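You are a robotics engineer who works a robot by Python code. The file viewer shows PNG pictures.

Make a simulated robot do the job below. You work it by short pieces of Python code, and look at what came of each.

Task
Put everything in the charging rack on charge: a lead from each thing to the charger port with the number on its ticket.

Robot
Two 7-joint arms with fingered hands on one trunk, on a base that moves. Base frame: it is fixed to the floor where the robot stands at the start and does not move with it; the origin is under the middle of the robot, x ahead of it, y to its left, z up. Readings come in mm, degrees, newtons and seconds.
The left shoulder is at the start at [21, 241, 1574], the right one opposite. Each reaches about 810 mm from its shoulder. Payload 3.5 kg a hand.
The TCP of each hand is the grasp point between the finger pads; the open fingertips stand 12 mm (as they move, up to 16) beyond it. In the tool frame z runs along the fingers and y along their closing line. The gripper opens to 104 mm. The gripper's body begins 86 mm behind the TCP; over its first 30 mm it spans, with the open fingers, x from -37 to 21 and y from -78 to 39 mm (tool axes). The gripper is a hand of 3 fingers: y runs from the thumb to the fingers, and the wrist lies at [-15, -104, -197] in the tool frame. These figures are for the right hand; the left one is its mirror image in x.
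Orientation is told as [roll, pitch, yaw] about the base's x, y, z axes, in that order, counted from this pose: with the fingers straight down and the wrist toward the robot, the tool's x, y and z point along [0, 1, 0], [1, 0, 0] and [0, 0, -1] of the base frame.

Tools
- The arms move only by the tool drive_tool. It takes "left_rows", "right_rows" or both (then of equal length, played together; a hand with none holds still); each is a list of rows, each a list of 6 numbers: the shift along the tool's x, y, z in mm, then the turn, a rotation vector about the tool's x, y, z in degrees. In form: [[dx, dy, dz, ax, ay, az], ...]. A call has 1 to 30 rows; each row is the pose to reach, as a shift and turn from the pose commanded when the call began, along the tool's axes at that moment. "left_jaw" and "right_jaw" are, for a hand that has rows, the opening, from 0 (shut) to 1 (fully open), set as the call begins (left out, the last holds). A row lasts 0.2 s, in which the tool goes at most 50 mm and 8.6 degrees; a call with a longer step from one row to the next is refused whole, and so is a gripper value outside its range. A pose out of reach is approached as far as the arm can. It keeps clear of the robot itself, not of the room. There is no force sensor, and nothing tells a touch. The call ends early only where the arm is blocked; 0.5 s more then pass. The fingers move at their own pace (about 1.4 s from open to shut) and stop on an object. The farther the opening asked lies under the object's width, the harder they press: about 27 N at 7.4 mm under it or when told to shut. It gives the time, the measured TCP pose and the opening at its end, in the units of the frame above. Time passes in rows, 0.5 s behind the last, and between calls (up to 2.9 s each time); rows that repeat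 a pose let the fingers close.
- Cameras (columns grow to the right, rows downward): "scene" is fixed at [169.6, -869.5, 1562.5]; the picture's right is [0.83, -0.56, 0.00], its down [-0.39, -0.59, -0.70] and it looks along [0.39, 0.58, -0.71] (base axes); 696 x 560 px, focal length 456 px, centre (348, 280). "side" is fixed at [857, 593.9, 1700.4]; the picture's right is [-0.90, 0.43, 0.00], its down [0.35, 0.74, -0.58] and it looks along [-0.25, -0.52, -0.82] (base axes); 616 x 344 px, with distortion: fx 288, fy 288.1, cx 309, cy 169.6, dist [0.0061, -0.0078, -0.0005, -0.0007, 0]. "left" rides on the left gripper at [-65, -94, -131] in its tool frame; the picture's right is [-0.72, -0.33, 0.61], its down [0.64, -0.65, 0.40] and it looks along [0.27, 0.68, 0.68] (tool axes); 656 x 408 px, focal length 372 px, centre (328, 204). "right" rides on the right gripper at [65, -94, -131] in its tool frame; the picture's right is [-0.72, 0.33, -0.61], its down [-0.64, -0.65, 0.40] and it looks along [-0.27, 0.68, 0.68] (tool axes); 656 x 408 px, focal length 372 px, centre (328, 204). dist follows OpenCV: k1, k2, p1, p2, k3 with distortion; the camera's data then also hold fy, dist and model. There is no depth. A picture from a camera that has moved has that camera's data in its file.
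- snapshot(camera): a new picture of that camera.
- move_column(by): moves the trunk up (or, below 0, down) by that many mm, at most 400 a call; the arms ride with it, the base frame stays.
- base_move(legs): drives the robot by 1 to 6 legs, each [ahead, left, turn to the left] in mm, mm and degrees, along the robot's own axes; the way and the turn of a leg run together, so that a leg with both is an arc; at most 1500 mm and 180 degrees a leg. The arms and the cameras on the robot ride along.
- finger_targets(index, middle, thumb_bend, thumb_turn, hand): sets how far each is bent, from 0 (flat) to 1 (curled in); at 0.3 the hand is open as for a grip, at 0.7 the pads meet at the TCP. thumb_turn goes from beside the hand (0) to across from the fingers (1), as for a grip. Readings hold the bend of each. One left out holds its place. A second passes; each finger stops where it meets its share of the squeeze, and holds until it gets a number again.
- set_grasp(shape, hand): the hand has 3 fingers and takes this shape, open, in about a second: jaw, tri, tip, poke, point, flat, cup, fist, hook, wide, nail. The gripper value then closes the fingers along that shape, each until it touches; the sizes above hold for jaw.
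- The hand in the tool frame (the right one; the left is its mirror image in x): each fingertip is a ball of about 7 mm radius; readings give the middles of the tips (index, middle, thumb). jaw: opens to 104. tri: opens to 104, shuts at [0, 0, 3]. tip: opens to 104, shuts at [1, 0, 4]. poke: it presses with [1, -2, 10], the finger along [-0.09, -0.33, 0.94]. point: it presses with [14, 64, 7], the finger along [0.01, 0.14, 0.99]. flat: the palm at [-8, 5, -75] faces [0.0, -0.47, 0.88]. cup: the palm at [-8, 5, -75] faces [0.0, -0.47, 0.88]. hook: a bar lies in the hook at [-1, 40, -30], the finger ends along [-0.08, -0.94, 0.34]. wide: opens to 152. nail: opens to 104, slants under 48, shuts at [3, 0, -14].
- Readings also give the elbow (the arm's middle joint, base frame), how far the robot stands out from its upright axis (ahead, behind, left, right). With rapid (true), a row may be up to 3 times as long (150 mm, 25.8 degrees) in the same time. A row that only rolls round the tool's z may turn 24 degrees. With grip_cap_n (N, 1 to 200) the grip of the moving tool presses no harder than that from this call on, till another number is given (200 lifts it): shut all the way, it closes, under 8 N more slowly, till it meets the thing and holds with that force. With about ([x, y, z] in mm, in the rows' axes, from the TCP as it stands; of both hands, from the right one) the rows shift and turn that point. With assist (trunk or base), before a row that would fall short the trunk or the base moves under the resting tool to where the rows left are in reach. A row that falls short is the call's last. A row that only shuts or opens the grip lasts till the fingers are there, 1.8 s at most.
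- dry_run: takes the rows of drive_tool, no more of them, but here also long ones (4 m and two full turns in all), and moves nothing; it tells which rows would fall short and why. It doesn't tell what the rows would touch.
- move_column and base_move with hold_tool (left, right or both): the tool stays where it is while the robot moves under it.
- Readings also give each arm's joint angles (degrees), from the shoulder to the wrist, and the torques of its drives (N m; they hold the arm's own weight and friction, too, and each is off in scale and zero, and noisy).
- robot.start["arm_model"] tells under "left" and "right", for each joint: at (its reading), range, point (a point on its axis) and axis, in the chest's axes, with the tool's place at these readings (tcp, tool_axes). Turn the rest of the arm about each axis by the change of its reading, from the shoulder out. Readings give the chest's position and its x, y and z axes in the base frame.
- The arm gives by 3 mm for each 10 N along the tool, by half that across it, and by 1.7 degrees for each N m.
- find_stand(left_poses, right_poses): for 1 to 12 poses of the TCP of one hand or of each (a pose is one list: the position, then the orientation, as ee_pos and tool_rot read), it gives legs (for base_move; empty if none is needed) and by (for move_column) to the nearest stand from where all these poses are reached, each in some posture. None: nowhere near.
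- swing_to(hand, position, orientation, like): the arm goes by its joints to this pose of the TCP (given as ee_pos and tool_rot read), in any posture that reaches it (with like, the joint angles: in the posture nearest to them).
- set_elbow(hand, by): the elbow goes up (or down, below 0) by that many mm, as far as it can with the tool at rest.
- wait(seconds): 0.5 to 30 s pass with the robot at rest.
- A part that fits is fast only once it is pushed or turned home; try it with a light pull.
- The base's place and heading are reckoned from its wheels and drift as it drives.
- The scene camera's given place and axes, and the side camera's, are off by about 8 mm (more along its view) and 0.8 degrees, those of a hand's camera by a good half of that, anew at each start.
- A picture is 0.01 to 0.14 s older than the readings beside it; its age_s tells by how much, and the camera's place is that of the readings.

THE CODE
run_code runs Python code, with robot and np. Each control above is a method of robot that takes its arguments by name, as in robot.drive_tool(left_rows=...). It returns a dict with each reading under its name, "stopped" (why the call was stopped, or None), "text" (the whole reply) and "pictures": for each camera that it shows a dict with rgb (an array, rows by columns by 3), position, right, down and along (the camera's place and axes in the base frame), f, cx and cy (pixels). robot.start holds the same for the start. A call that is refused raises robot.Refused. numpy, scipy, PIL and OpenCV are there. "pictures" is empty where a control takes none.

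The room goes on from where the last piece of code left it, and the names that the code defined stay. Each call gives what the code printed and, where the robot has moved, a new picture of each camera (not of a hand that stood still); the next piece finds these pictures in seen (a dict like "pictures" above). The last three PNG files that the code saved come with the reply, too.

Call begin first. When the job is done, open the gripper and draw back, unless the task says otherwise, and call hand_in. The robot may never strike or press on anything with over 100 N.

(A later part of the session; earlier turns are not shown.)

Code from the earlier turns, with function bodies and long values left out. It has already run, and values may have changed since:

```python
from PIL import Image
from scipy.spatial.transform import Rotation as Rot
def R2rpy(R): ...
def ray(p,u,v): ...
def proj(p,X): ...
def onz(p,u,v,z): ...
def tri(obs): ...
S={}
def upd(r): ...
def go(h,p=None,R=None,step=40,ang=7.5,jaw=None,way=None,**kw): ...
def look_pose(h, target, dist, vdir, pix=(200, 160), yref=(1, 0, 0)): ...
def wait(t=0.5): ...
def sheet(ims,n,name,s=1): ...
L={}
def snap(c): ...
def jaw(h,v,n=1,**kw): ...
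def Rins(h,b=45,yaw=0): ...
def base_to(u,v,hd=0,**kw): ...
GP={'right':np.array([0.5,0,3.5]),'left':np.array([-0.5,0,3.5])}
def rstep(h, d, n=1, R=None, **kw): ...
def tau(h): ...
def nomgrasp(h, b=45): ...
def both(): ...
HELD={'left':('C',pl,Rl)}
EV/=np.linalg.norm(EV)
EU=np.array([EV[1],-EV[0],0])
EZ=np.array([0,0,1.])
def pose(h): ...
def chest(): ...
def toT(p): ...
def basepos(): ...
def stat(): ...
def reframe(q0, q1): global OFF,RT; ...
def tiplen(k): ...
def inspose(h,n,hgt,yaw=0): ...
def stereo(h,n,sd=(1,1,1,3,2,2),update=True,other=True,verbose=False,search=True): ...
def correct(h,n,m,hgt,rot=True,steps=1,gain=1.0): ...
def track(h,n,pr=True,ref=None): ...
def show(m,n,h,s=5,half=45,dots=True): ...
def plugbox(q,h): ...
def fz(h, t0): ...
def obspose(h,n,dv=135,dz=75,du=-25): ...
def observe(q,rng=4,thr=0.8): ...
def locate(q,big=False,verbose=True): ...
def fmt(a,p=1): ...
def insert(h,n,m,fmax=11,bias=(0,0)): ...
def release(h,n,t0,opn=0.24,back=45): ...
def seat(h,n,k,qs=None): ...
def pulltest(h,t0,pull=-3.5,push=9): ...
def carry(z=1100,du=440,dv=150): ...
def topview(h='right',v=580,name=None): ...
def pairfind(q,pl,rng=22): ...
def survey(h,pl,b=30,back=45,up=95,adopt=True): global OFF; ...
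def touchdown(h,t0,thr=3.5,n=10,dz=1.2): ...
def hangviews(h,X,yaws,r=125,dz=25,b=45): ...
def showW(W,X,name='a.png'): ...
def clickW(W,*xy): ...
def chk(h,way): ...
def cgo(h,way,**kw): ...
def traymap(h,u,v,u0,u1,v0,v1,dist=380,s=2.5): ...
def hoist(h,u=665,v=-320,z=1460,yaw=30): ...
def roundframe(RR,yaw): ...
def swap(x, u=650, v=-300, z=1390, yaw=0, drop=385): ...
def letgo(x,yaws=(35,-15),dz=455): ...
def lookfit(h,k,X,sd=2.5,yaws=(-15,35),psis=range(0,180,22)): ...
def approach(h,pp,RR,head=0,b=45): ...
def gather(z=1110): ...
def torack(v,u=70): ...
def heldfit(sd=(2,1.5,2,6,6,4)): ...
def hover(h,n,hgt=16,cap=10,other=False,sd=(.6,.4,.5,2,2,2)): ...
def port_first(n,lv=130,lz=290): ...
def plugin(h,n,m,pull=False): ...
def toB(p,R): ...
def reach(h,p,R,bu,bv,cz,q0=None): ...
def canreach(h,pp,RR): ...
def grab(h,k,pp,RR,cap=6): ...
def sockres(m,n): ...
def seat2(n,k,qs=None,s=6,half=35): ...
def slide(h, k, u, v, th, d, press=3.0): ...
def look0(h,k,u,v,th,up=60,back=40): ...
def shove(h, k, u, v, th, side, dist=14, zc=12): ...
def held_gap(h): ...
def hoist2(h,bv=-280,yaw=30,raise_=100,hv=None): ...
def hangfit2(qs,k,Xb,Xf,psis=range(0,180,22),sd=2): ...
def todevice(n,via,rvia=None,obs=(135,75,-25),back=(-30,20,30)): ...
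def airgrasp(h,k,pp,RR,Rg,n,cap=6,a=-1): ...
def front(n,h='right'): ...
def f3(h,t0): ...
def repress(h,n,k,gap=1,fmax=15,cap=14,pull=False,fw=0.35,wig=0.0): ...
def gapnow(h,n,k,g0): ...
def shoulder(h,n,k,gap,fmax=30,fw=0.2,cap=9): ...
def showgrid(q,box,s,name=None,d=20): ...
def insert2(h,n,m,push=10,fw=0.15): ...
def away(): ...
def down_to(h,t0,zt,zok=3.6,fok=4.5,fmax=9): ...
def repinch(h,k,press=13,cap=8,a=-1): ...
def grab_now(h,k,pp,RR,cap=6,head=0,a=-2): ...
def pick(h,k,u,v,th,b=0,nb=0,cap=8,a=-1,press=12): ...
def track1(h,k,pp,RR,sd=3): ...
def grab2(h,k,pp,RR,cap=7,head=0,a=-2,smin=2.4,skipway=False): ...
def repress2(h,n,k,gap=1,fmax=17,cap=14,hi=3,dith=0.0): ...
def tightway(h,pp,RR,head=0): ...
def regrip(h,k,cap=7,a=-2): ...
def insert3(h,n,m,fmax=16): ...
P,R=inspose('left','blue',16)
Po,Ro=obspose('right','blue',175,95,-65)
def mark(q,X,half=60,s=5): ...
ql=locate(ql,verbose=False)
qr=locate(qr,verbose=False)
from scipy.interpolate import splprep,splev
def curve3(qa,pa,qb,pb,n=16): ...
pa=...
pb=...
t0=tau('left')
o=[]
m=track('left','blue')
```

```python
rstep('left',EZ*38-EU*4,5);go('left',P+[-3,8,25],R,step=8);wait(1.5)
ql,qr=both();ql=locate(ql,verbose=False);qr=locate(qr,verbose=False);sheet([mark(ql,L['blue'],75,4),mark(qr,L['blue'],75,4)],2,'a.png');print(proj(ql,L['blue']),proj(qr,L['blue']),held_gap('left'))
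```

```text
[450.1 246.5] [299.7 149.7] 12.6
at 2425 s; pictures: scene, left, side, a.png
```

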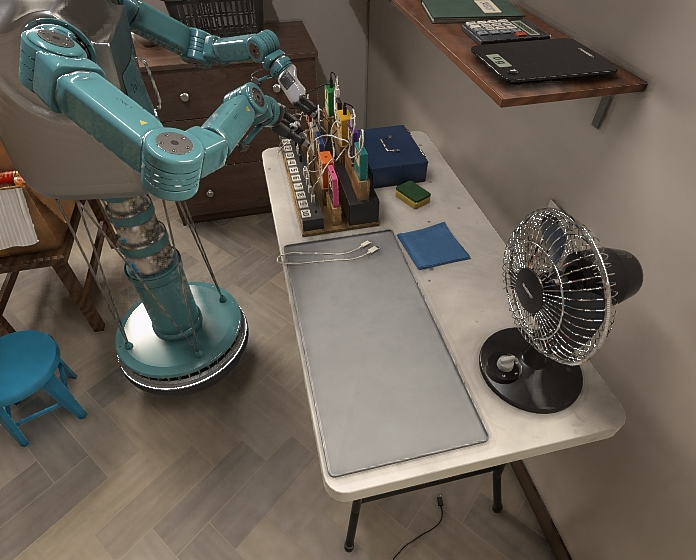

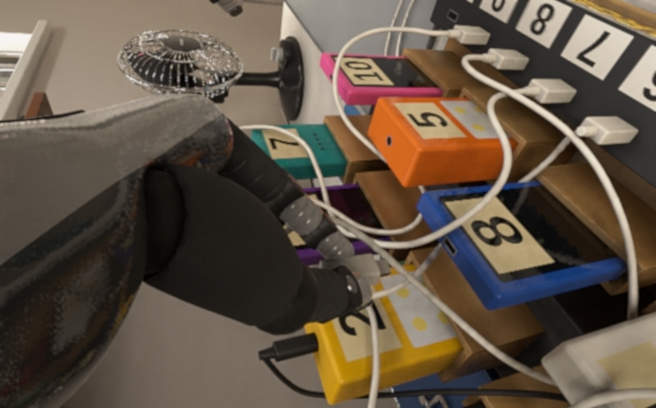

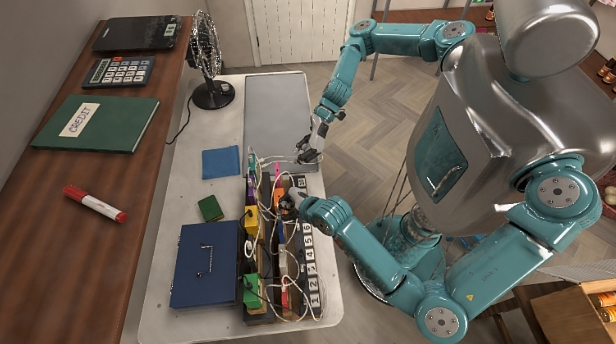

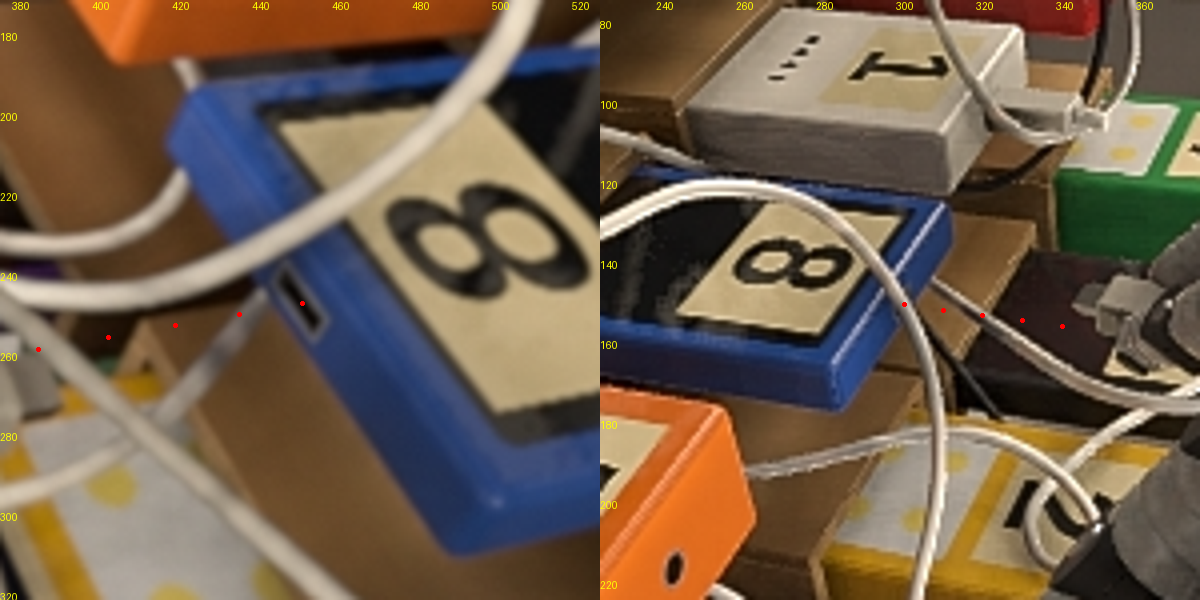

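```python
pa=[(375+x/4,171+y/4) for x,y in [(515,15),(485,80),(430,140),(370,185),(310,220),(250,252),(180,280),(110,295),(40,295)]]
pb=[(224+(x-600)/4,74+y/4) for x,y in [(610,222),(660,198),(720,187),(790,198),(845,232),(890,285),(920,340),(936,400),(938,460),(932,530),(922,590)]]
for X_,e,i in curve3(ql,pa,qr,pb): print(np.round(X_-L['blue'],1),round(e,2),i)
```

```text
[-35.8 -14.  -24.8] 0.17 36
[-33.  -10.5 -21.8] 0.06 41
[-30.   -8.  -18.5] 0.01 46
[-26.8  -6.3 -15. ] 0.03 51
[-23.5  -5.2 -11.6] 0.01 56
[-19.9  -4.8  -8.4] 0.05 61
[-16.3  -4.8  -5.2] 0.09 66
[-12.5  -5.3  -2.2] 0.1 71
[-8.5 -6.   0.7] 0.05 76
[-4.4 -6.9  3.5] 0.07 81
[ 0.4 -8.4  6.3] 0.17 87
[  4.7 -10.2   8.9] 0.19 92
[ 10.3 -13.1  11.4] 0.09 99
[ 16.  -16.9  13.5] 0.05 106
[ 22.2 -21.8  15.2] 0.03 114
[ 28.9 -27.9  16.6] 0.13 123
at 2425 s; pictures: none, as the robot has not moved
```

```python
go('left',way=[(P+[0,15,70],R),(np.array([625,575,1075.]),R)],step=14);Rr=Rins('right')
ql,qr=both();qr=locate(qr,verbose=False);off=qr['tool'][0]-pose('right')[0];print('off',off)
C=L['blue']+[-27,-6,-15]-off;Pg=C-Rr@GP['right'];jaw('right',0.22)
way=[(np.array([545,400,1000.]),Rr),(Pg-50*Rr[:,2]+[0,0,8],Rr),(Pg-22*Rr[:,2],Rr)];chk('right',way+[(Pg,Rr)]);go('right',way=way,step=14);wait(.5)
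ql,qr=both();ql=locate(ql,verbose=False);qr=locate(qr,verbose=False);sheet([mark(ql,C,75,4),mark(qr,C,75,4)],2,'a.png')
```

```text
go err left 3.0 0.3
off [-0.  -0.6 -0.2]
at 2433 s; pictures: scene, right, left, side, a.png
```

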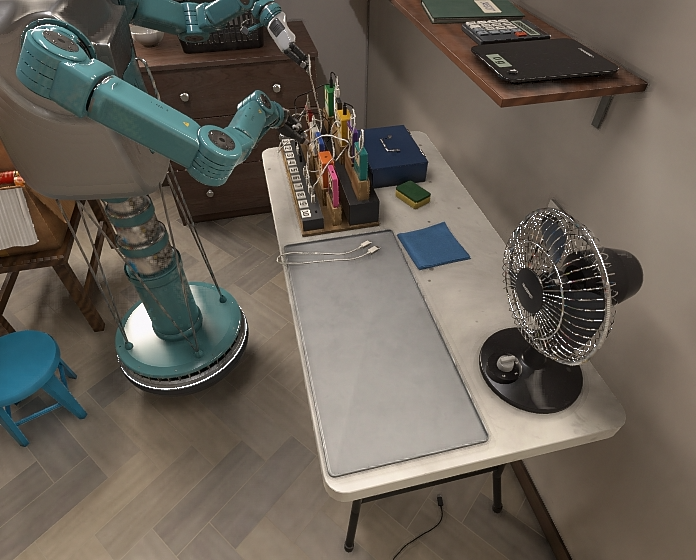

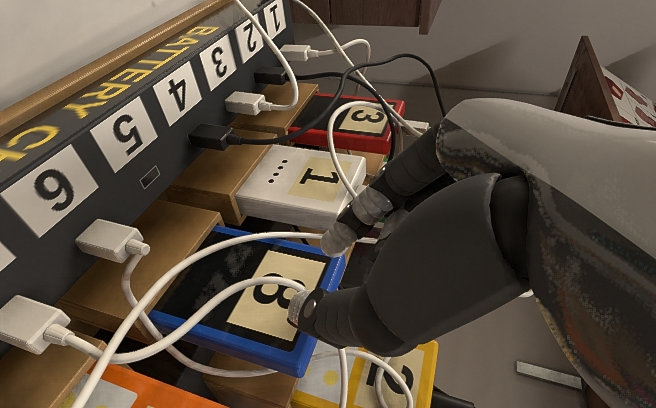

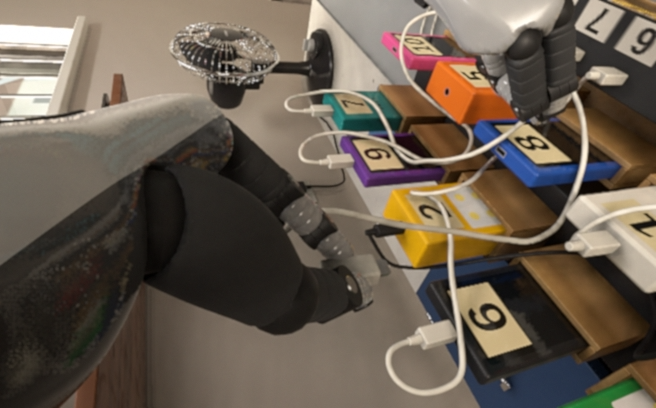

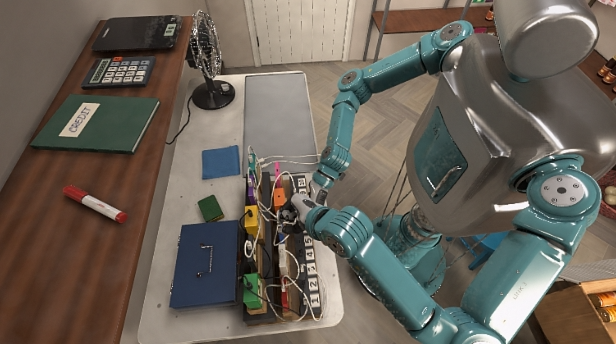

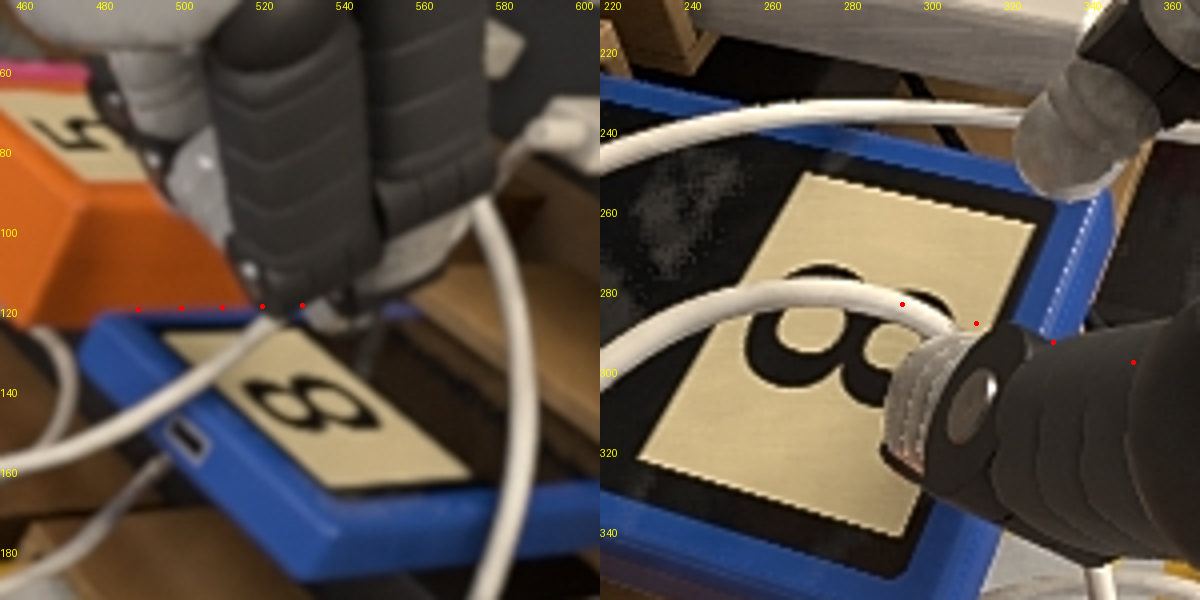

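```python
go('right',Pg,Rr,step=8);jaw('right',0,n=4,grip_cap_n=5);print(held_gap('right'));o=[snap('left')]
rstep('right',[0,-42,0],6);o.append(snap('left'));rstep('right',[6,0,-18],3);wait(.5);o.append(snap('left'));print(held_gap('right'))
sheet([mark(locate(q,verbose=False),L['blue'],75,3) for q in o],3,'a.png')
```

```text
2.4
2.4
at 2439 s; pictures: scene, right, side, a.png
```

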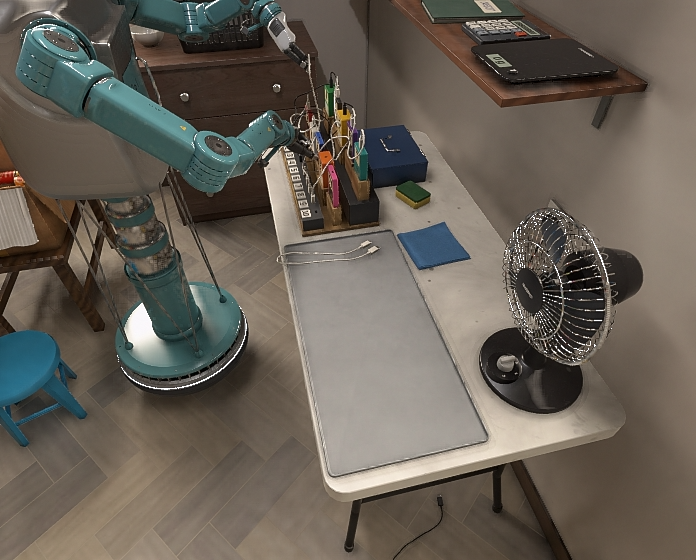

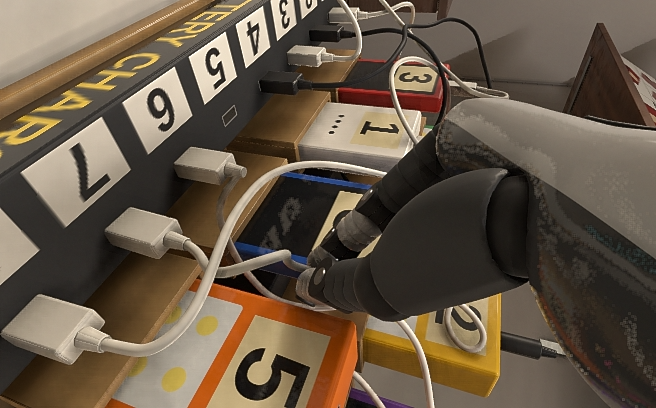

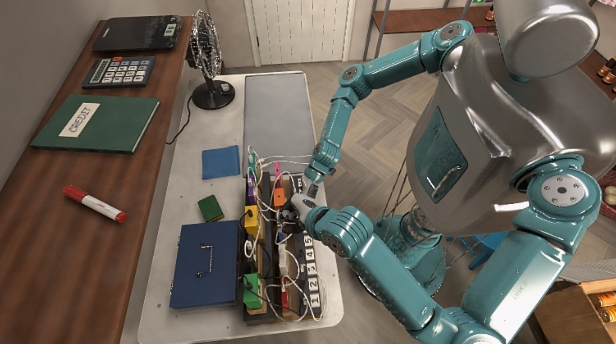

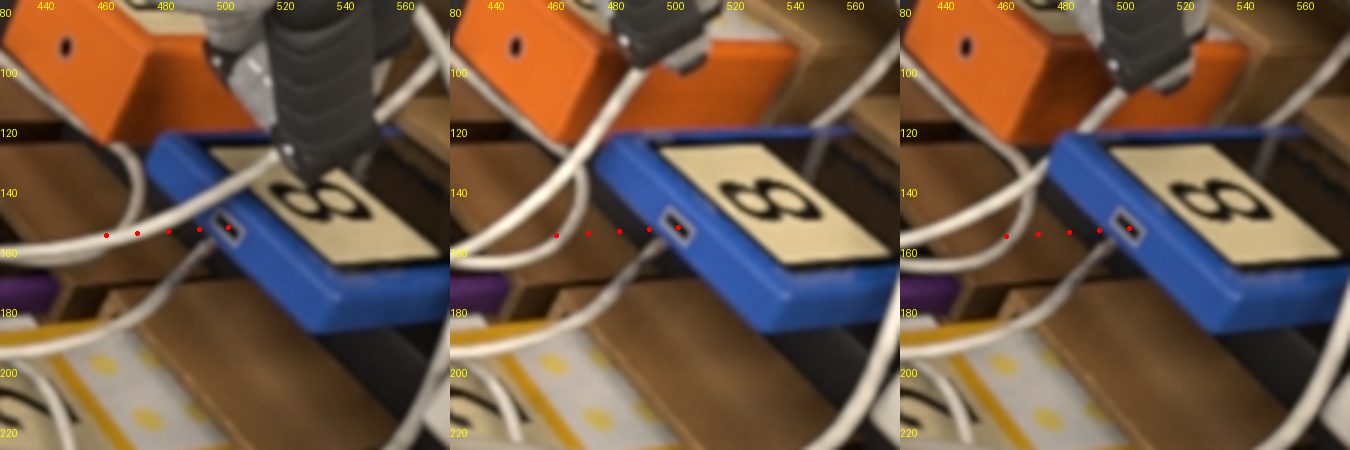

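```python
rstep('right',[6,2,-2],2);jaw('right',0.12,n=4);wait(.5);o=[snap('left')]
rstep('right',-45*Rr[:,2]+[0,0,6],5);wait(1);o.append(snap('left'))
go('right',way=[(np.array([550,400,990.]),Rr),(Po,Ro)],step=16);wait(2);o.append(snap('left'))
sheet([mark(locate(q,verbose=False),L['blue'],75,3) for q in o],3,'a.png')
```

```text
at 2449 s; pictures: scene, right, side, a.png
```

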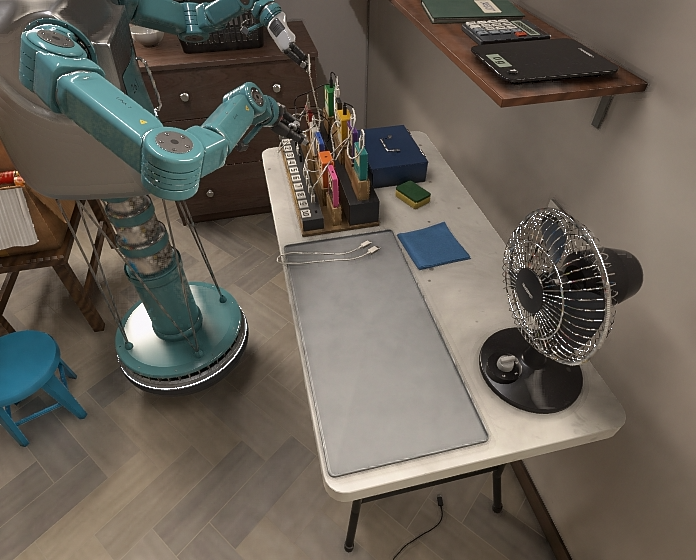

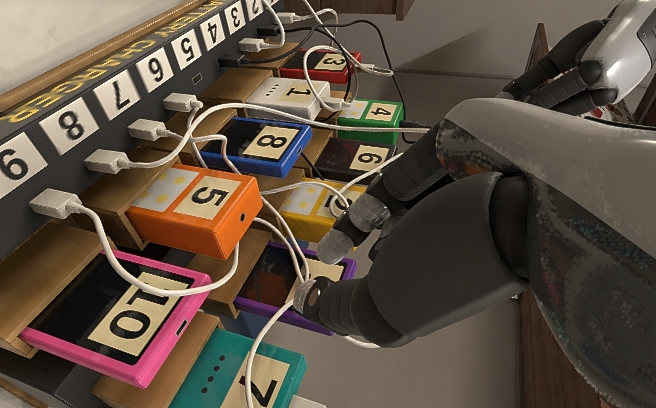

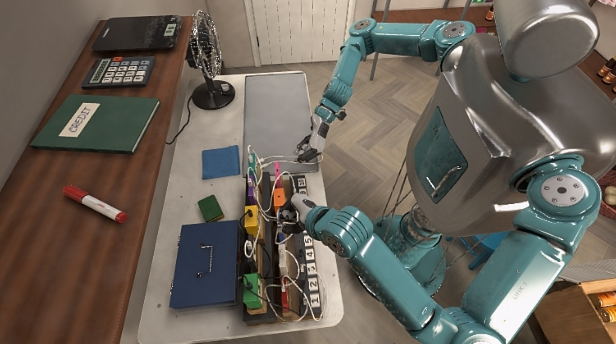

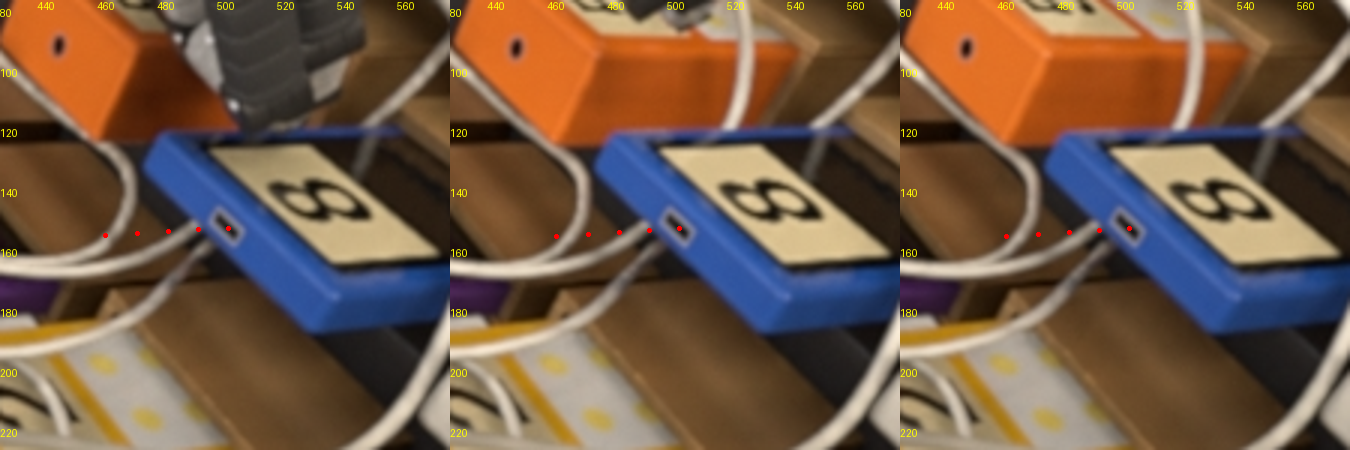

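```python
wl=[(np.array(p,float),R) for p in [(660,535,1110),(690,530,1070),(675,520,1010)]]+[(P+[8,15,45],R),(P+[0,0,15],R),(P,R)]
chk('left',wl);go('left',way=wl,step=12);m=hover('left','blue',other=True,sd=(1,.8,.8,3,3,3));sockres(m,'blue');sheet(m['o'],2,'a.png');print(held_gap('left'))
```

```text
tip [-1.02  0.17 16.99] rot [4.4 3.  1.3] slip [ 0.1 -0.9  1.4  0.4  0.7  2.4] rms 0.32 87
left socket off [0.07, -0.07, 0.0] 0.91
right socket off [0.01, -0.31, 0.0] 0.78
12.8
at 2456 s; pictures: scene, left, side, a.png
```

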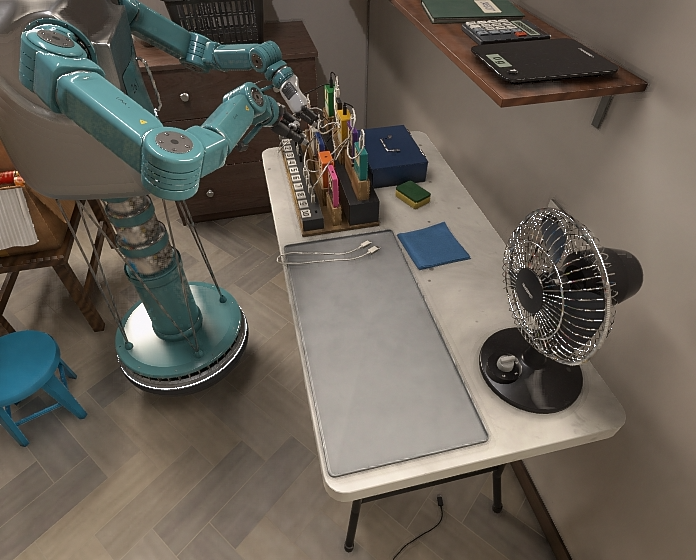

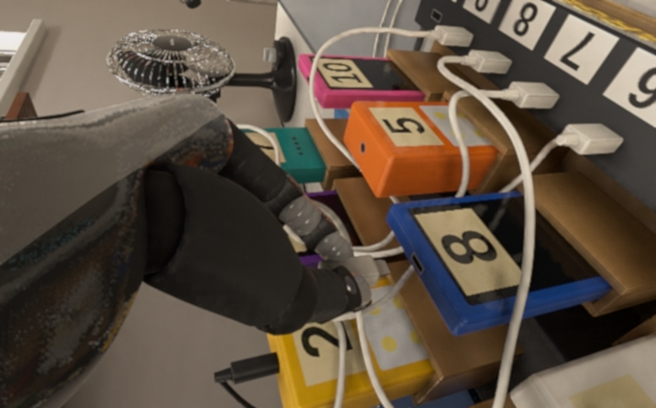

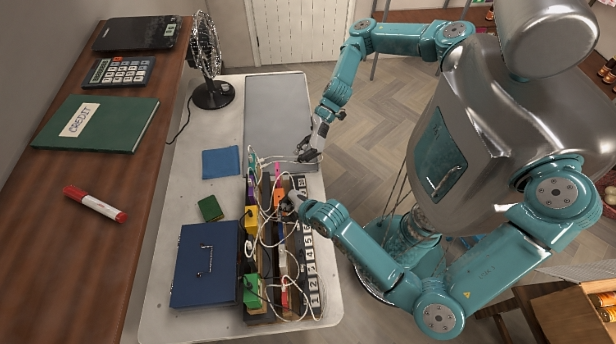

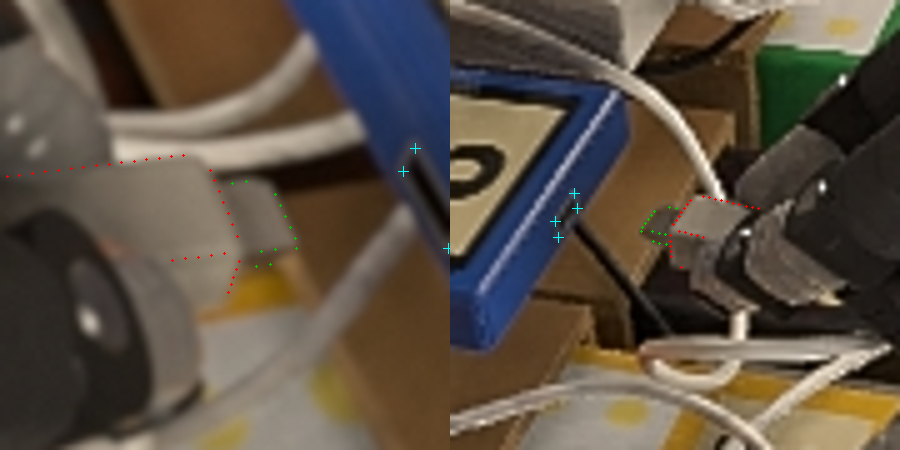

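```python
correct('left','blue',m,12,steps=2);wait(.5);m=stereo('left','blue',sd=(1,.8,.8,3,3,3),other=True);k,pl,Rl=HELD['left'];N=nomgrasp('left')
print(N.T@(pl-GP['left']),np.degrees(Rot.from_matrix(N.T@Rl).as_rotvec()),S['left_fingertips']);sheet(m['o'],2,'a.png')
```

```text
tip [-0.16 -0.37 12.21] rot [0.5 1.3 0.7] slip [-0.  -0.2  0.2 -0.7  1.2  0.7] rms 0.46 88
[ 1.6 -1.7  3.6] [ 0.9 -1.7  5.4] [[0.2, 12.0, 5.2], [8.3, -1.4, -57.9], [0.2, -11.4, 3.2]]
at 2457 s; pictures: scene, left, side, a.png
```

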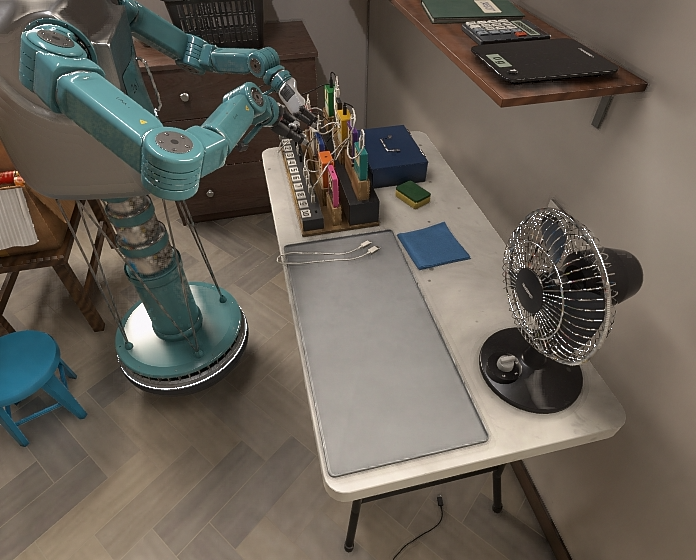

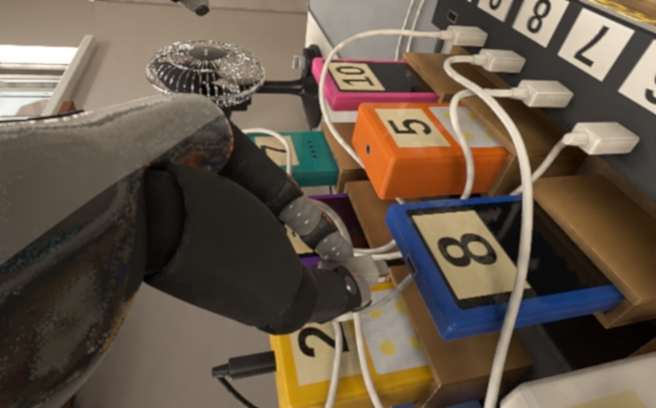

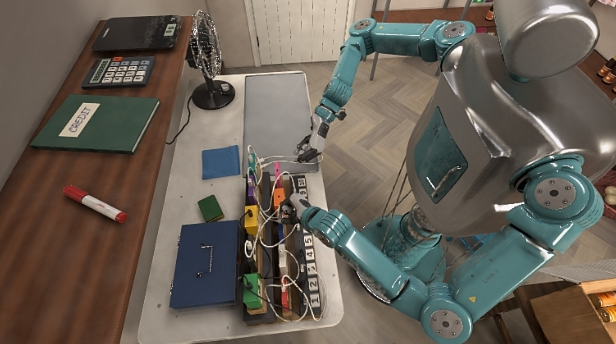

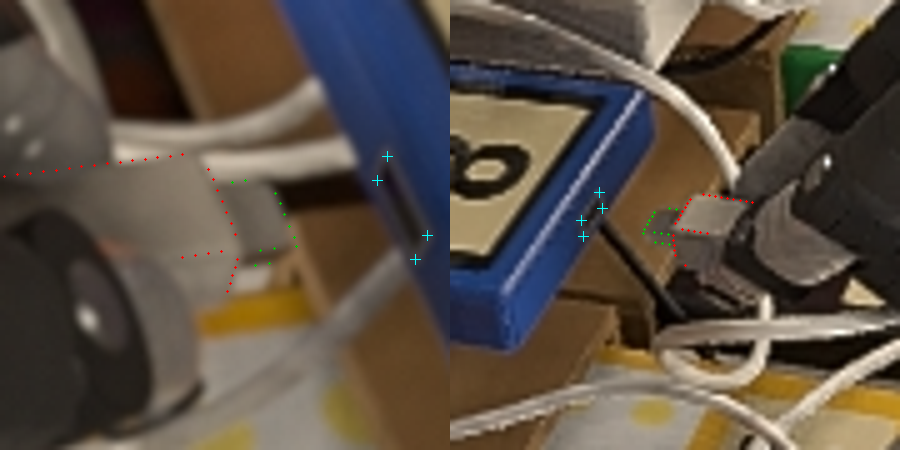

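```python
ok,t0,m,o=plugin('left','blue',m);print(ok)
if ok: o=o[:2]+seat2('blue','C')
sheet([x.resize((360,360)) for x in o],3,'a.png')
```

```text
aim [-0.4 0.5 5.3] [0.2 -0.8 1.9] [0.1 0.1 1.6] lm 5
[0.4 -0.2 0.7] f0 s[-0 -0] | [-0.3 1.1 0.1] f1 s[-1 -1] | [-0.2 0.4 -1.5] f3 s[-1 -0] | [0.7 -0.4 -2.8] f4 s[-2 0] | [-0.0 -1.2 -4.2] f5 s[-4 1] | [0.6 -1.0 -4.9] f7 s[-4 1] | [-0.3 -1.3 -5.5] f7 s[-5 1] | [0.3 -1.2 -5.9] f9 s[-6 1] | [0.6 -1.3 -6.8] f11 s[-6 2] | [-0.3 -0.6 -9.4] f9 s[-5 4] | [0.5 -0.7 -9.9] f10 s[-5 4] | [0.8 -0.5 -10.4] f12 s[-6 4] | [0.4 -0.3 -11.1] f13 s[-8 4]
seat blue gap 0.07 0.39 94
True
seat blue base [-0.35, 0.54, 0.22] rot [ 0.9  0.5 -0.3] 0.33 202 [10, 12]
at 2472 s; pictures: scene, left, side, a.png
```

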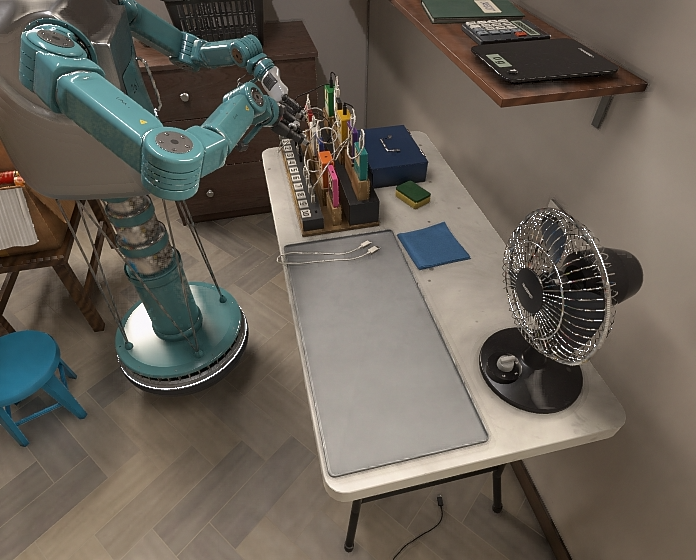

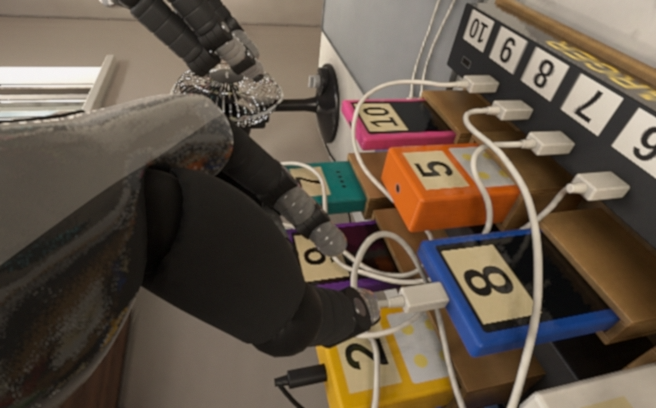

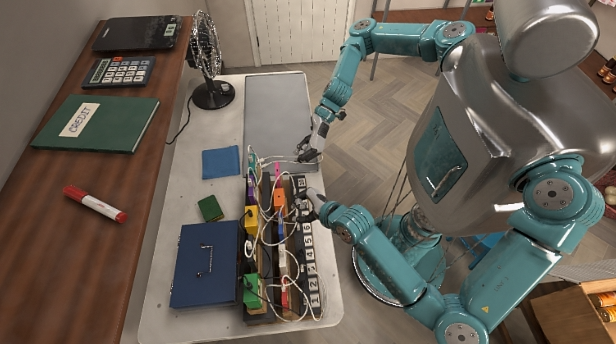

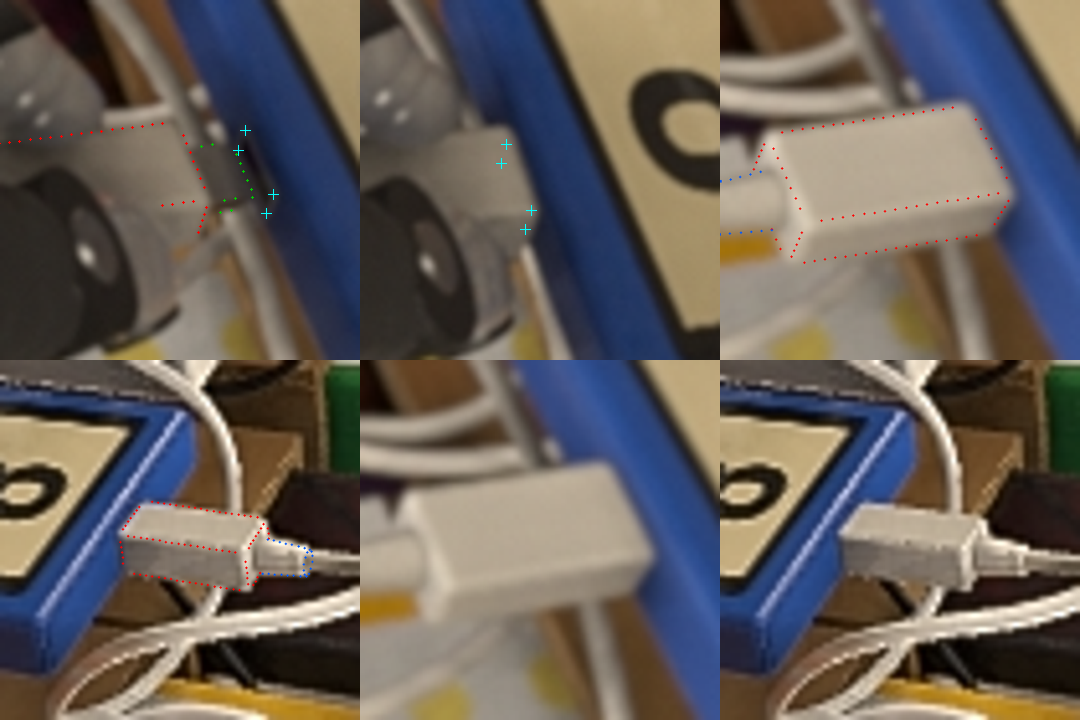

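```python
away(); wait(.5); ql,qr=both(); sheet([ql,qr],2,'a.png')
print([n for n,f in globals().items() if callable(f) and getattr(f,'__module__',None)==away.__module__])
```

```text
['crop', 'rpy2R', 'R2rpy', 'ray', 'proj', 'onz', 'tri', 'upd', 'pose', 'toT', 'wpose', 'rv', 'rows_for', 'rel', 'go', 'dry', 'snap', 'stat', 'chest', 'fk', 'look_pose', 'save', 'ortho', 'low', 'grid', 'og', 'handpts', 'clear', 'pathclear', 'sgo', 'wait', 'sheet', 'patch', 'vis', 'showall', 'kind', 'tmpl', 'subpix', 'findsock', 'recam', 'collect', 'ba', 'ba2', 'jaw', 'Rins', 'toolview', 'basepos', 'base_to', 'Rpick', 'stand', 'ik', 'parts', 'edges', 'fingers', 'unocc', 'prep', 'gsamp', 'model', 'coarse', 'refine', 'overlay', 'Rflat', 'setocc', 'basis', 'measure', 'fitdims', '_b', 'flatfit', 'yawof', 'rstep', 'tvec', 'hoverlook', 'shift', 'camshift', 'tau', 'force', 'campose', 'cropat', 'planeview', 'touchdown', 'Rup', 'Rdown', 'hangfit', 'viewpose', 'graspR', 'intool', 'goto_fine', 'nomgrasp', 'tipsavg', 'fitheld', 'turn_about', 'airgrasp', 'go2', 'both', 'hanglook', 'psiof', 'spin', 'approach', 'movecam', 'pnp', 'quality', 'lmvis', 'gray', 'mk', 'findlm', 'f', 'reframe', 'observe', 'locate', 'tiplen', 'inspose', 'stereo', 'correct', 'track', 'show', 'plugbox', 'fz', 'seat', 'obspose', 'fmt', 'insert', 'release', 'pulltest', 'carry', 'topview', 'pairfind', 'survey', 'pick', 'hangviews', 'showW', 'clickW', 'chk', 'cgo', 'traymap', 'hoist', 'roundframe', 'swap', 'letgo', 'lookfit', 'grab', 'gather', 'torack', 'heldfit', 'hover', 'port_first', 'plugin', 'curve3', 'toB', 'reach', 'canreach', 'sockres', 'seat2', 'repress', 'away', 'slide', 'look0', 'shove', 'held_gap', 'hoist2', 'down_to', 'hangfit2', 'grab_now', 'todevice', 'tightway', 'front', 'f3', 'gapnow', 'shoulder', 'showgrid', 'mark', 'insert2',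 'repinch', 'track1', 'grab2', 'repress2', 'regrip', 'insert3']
at 2474 s; pictures: scene, right, left, side, a.png
```

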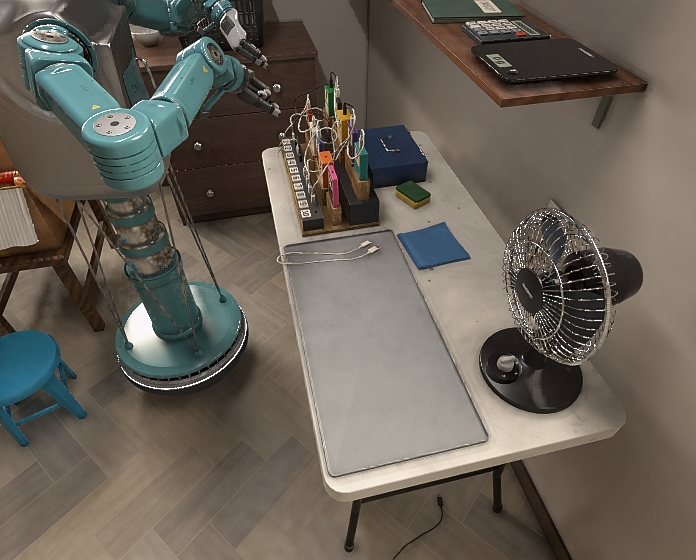

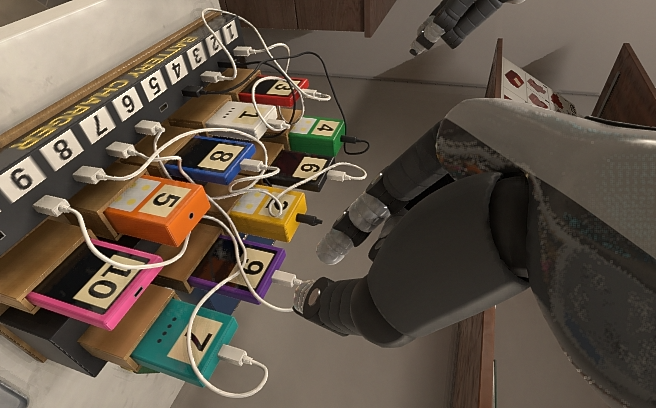

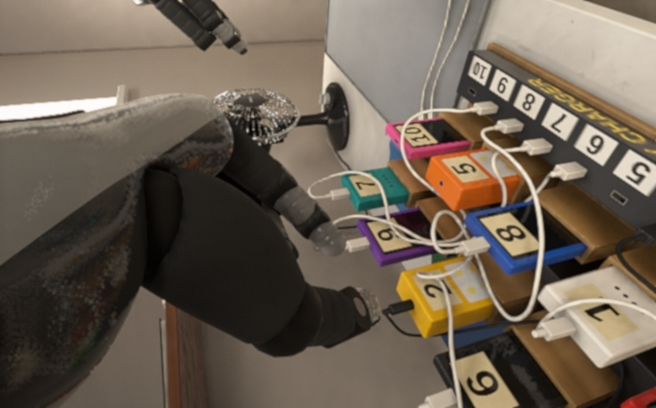

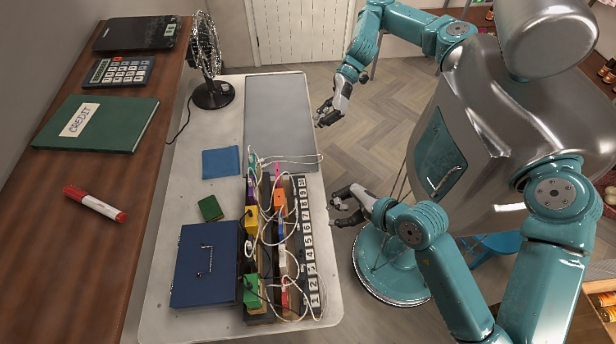

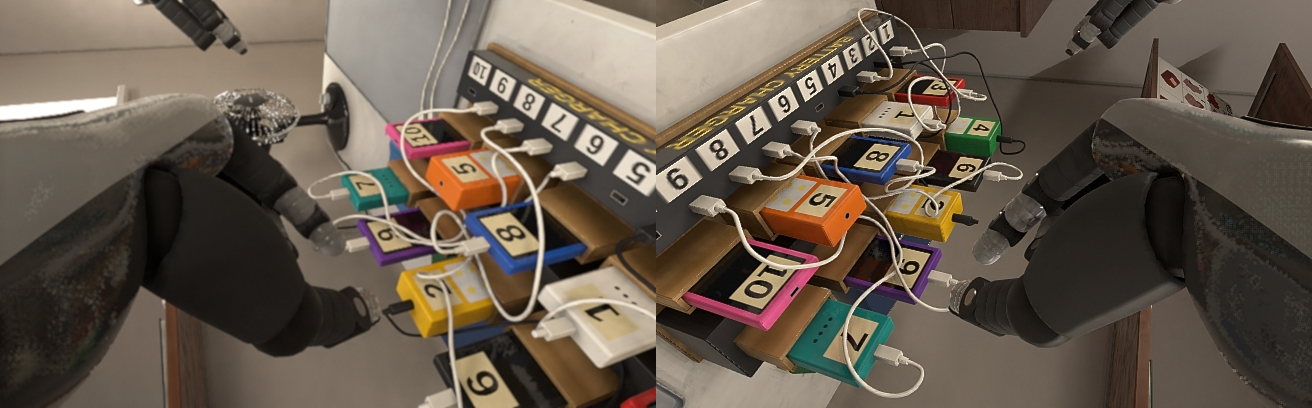

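```python
base_to(60,basepos()[0][1]);base_to(60,-150);print(basepos())
b=basepos()[0]
pl_,Rl_=look_pose('left',[b[0]+1400,b[1]+500,650],1150,[0.85,0.3,-0.45],(170,190),(0.3,-0.3,1))
pr_,Rr_=look_pose('right',[b[0]+1400,b[1]-500,650],1150,[0.85,-0.3,-0.45],(170,190),(0.3,0.3,1))
print(pl_,R2rpy(Rl_),pr_,R2rpy(Rr_));print(pose('left')[0],pose('right')[0])
ql,qr=both()
for q in (ql,qr): print(q['position'],q['along'],q['right'],q['down'])
```

```text
(array([  57.3, -151.3]), 0.5281360877609238)
[ 613.6  112.1 1128.2] [ 25.3 -28.1  -1.1] [ 614.8 -418.6 1132.2] [-25.5 -28.5   1.3]
[ 494.6    5.2 1098.2] [ 494.5 -294.7 1099.7]
[ 362.2   98.2 1146. ] [ 0.7 -0.7 -0.3] [-0.1  0.3 -0.9] [0.7 0.7 0.2]
[ 359.1 -389.3 1144.8] [ 0.7  0.7 -0.3] [0.1 0.3 0.9] [ 0.7 -0.7  0.2]
at 2479 s; pictures: scene, right, left, side
```

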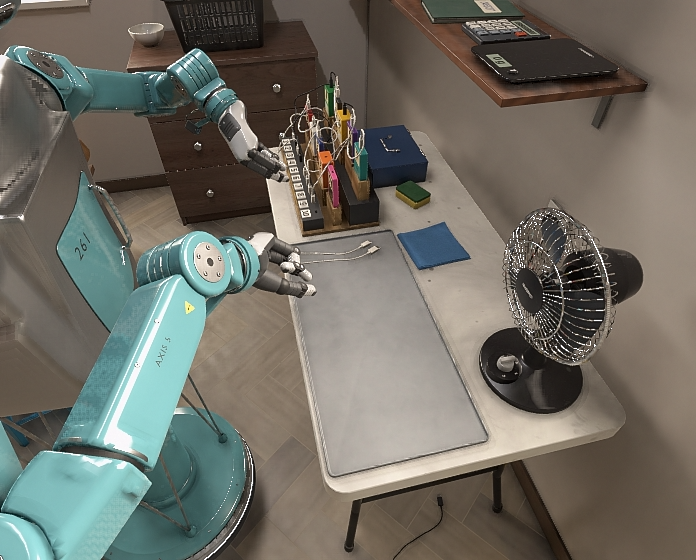

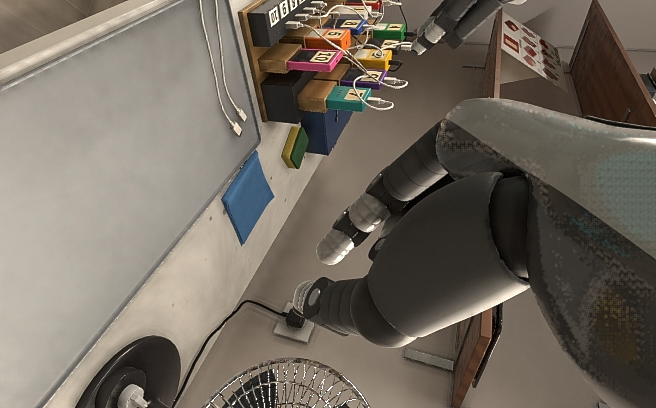

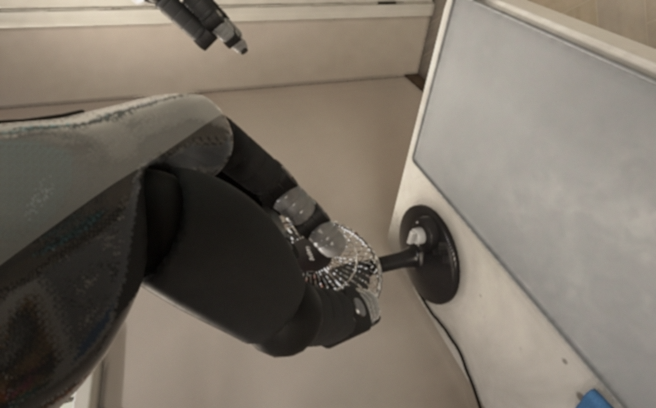

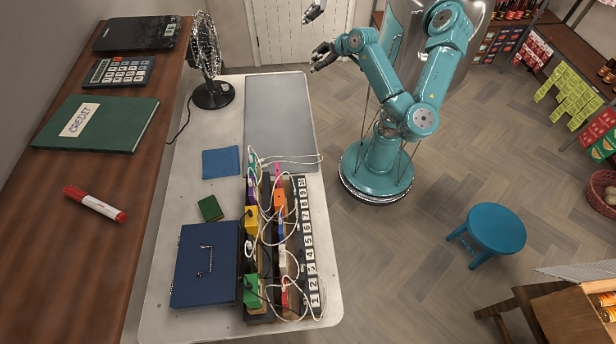

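```python
print(onz(snap('side'),470,70,0),onz(snap('side'),540,80,0),onz(snap('side'),590,190,0),onz(snap('side'),310,62,0))
PAN=[]
for i in range(6):
    upd(robot.base_move(legs=[[0,0,-60]]));wait(.5);PAN.append(snap('right'));print(basepos(),S['stopped'])
    if S['stopped']: break
ims=[Image.fromarray(q['rgb']).rotate(90,expand=True) for q in PAN]
W_=Image.new('RGB',(408*3,656*2))
for i,im in enumerate(ims): W_.paste(im,(408*(i%3),656*(i//3)))
W_.save('a.png')
```

```text
[-1145.3 -1356.4     0. ] [-1732.2 -1155.1     0. ] [-1427.6     8.2     0. ] [  363.6 -1618.4     0. ]
(array([  57.8, -147.5]), -59.87186391223908) None
(array([  57.3, -148.5]), -119.27186391223908) None
(array([  54.4, -146.2]), 180.82813608776092) None
(array([  55.1, -146.7]), 121.62813608776092) None
(array([  57.1, -148.3]), 61.828136087760925) None
(array([  57.4, -144.8]), 3.128136087760925) None
at 2500 s; pictures: scene, right, left, side, a.png
```

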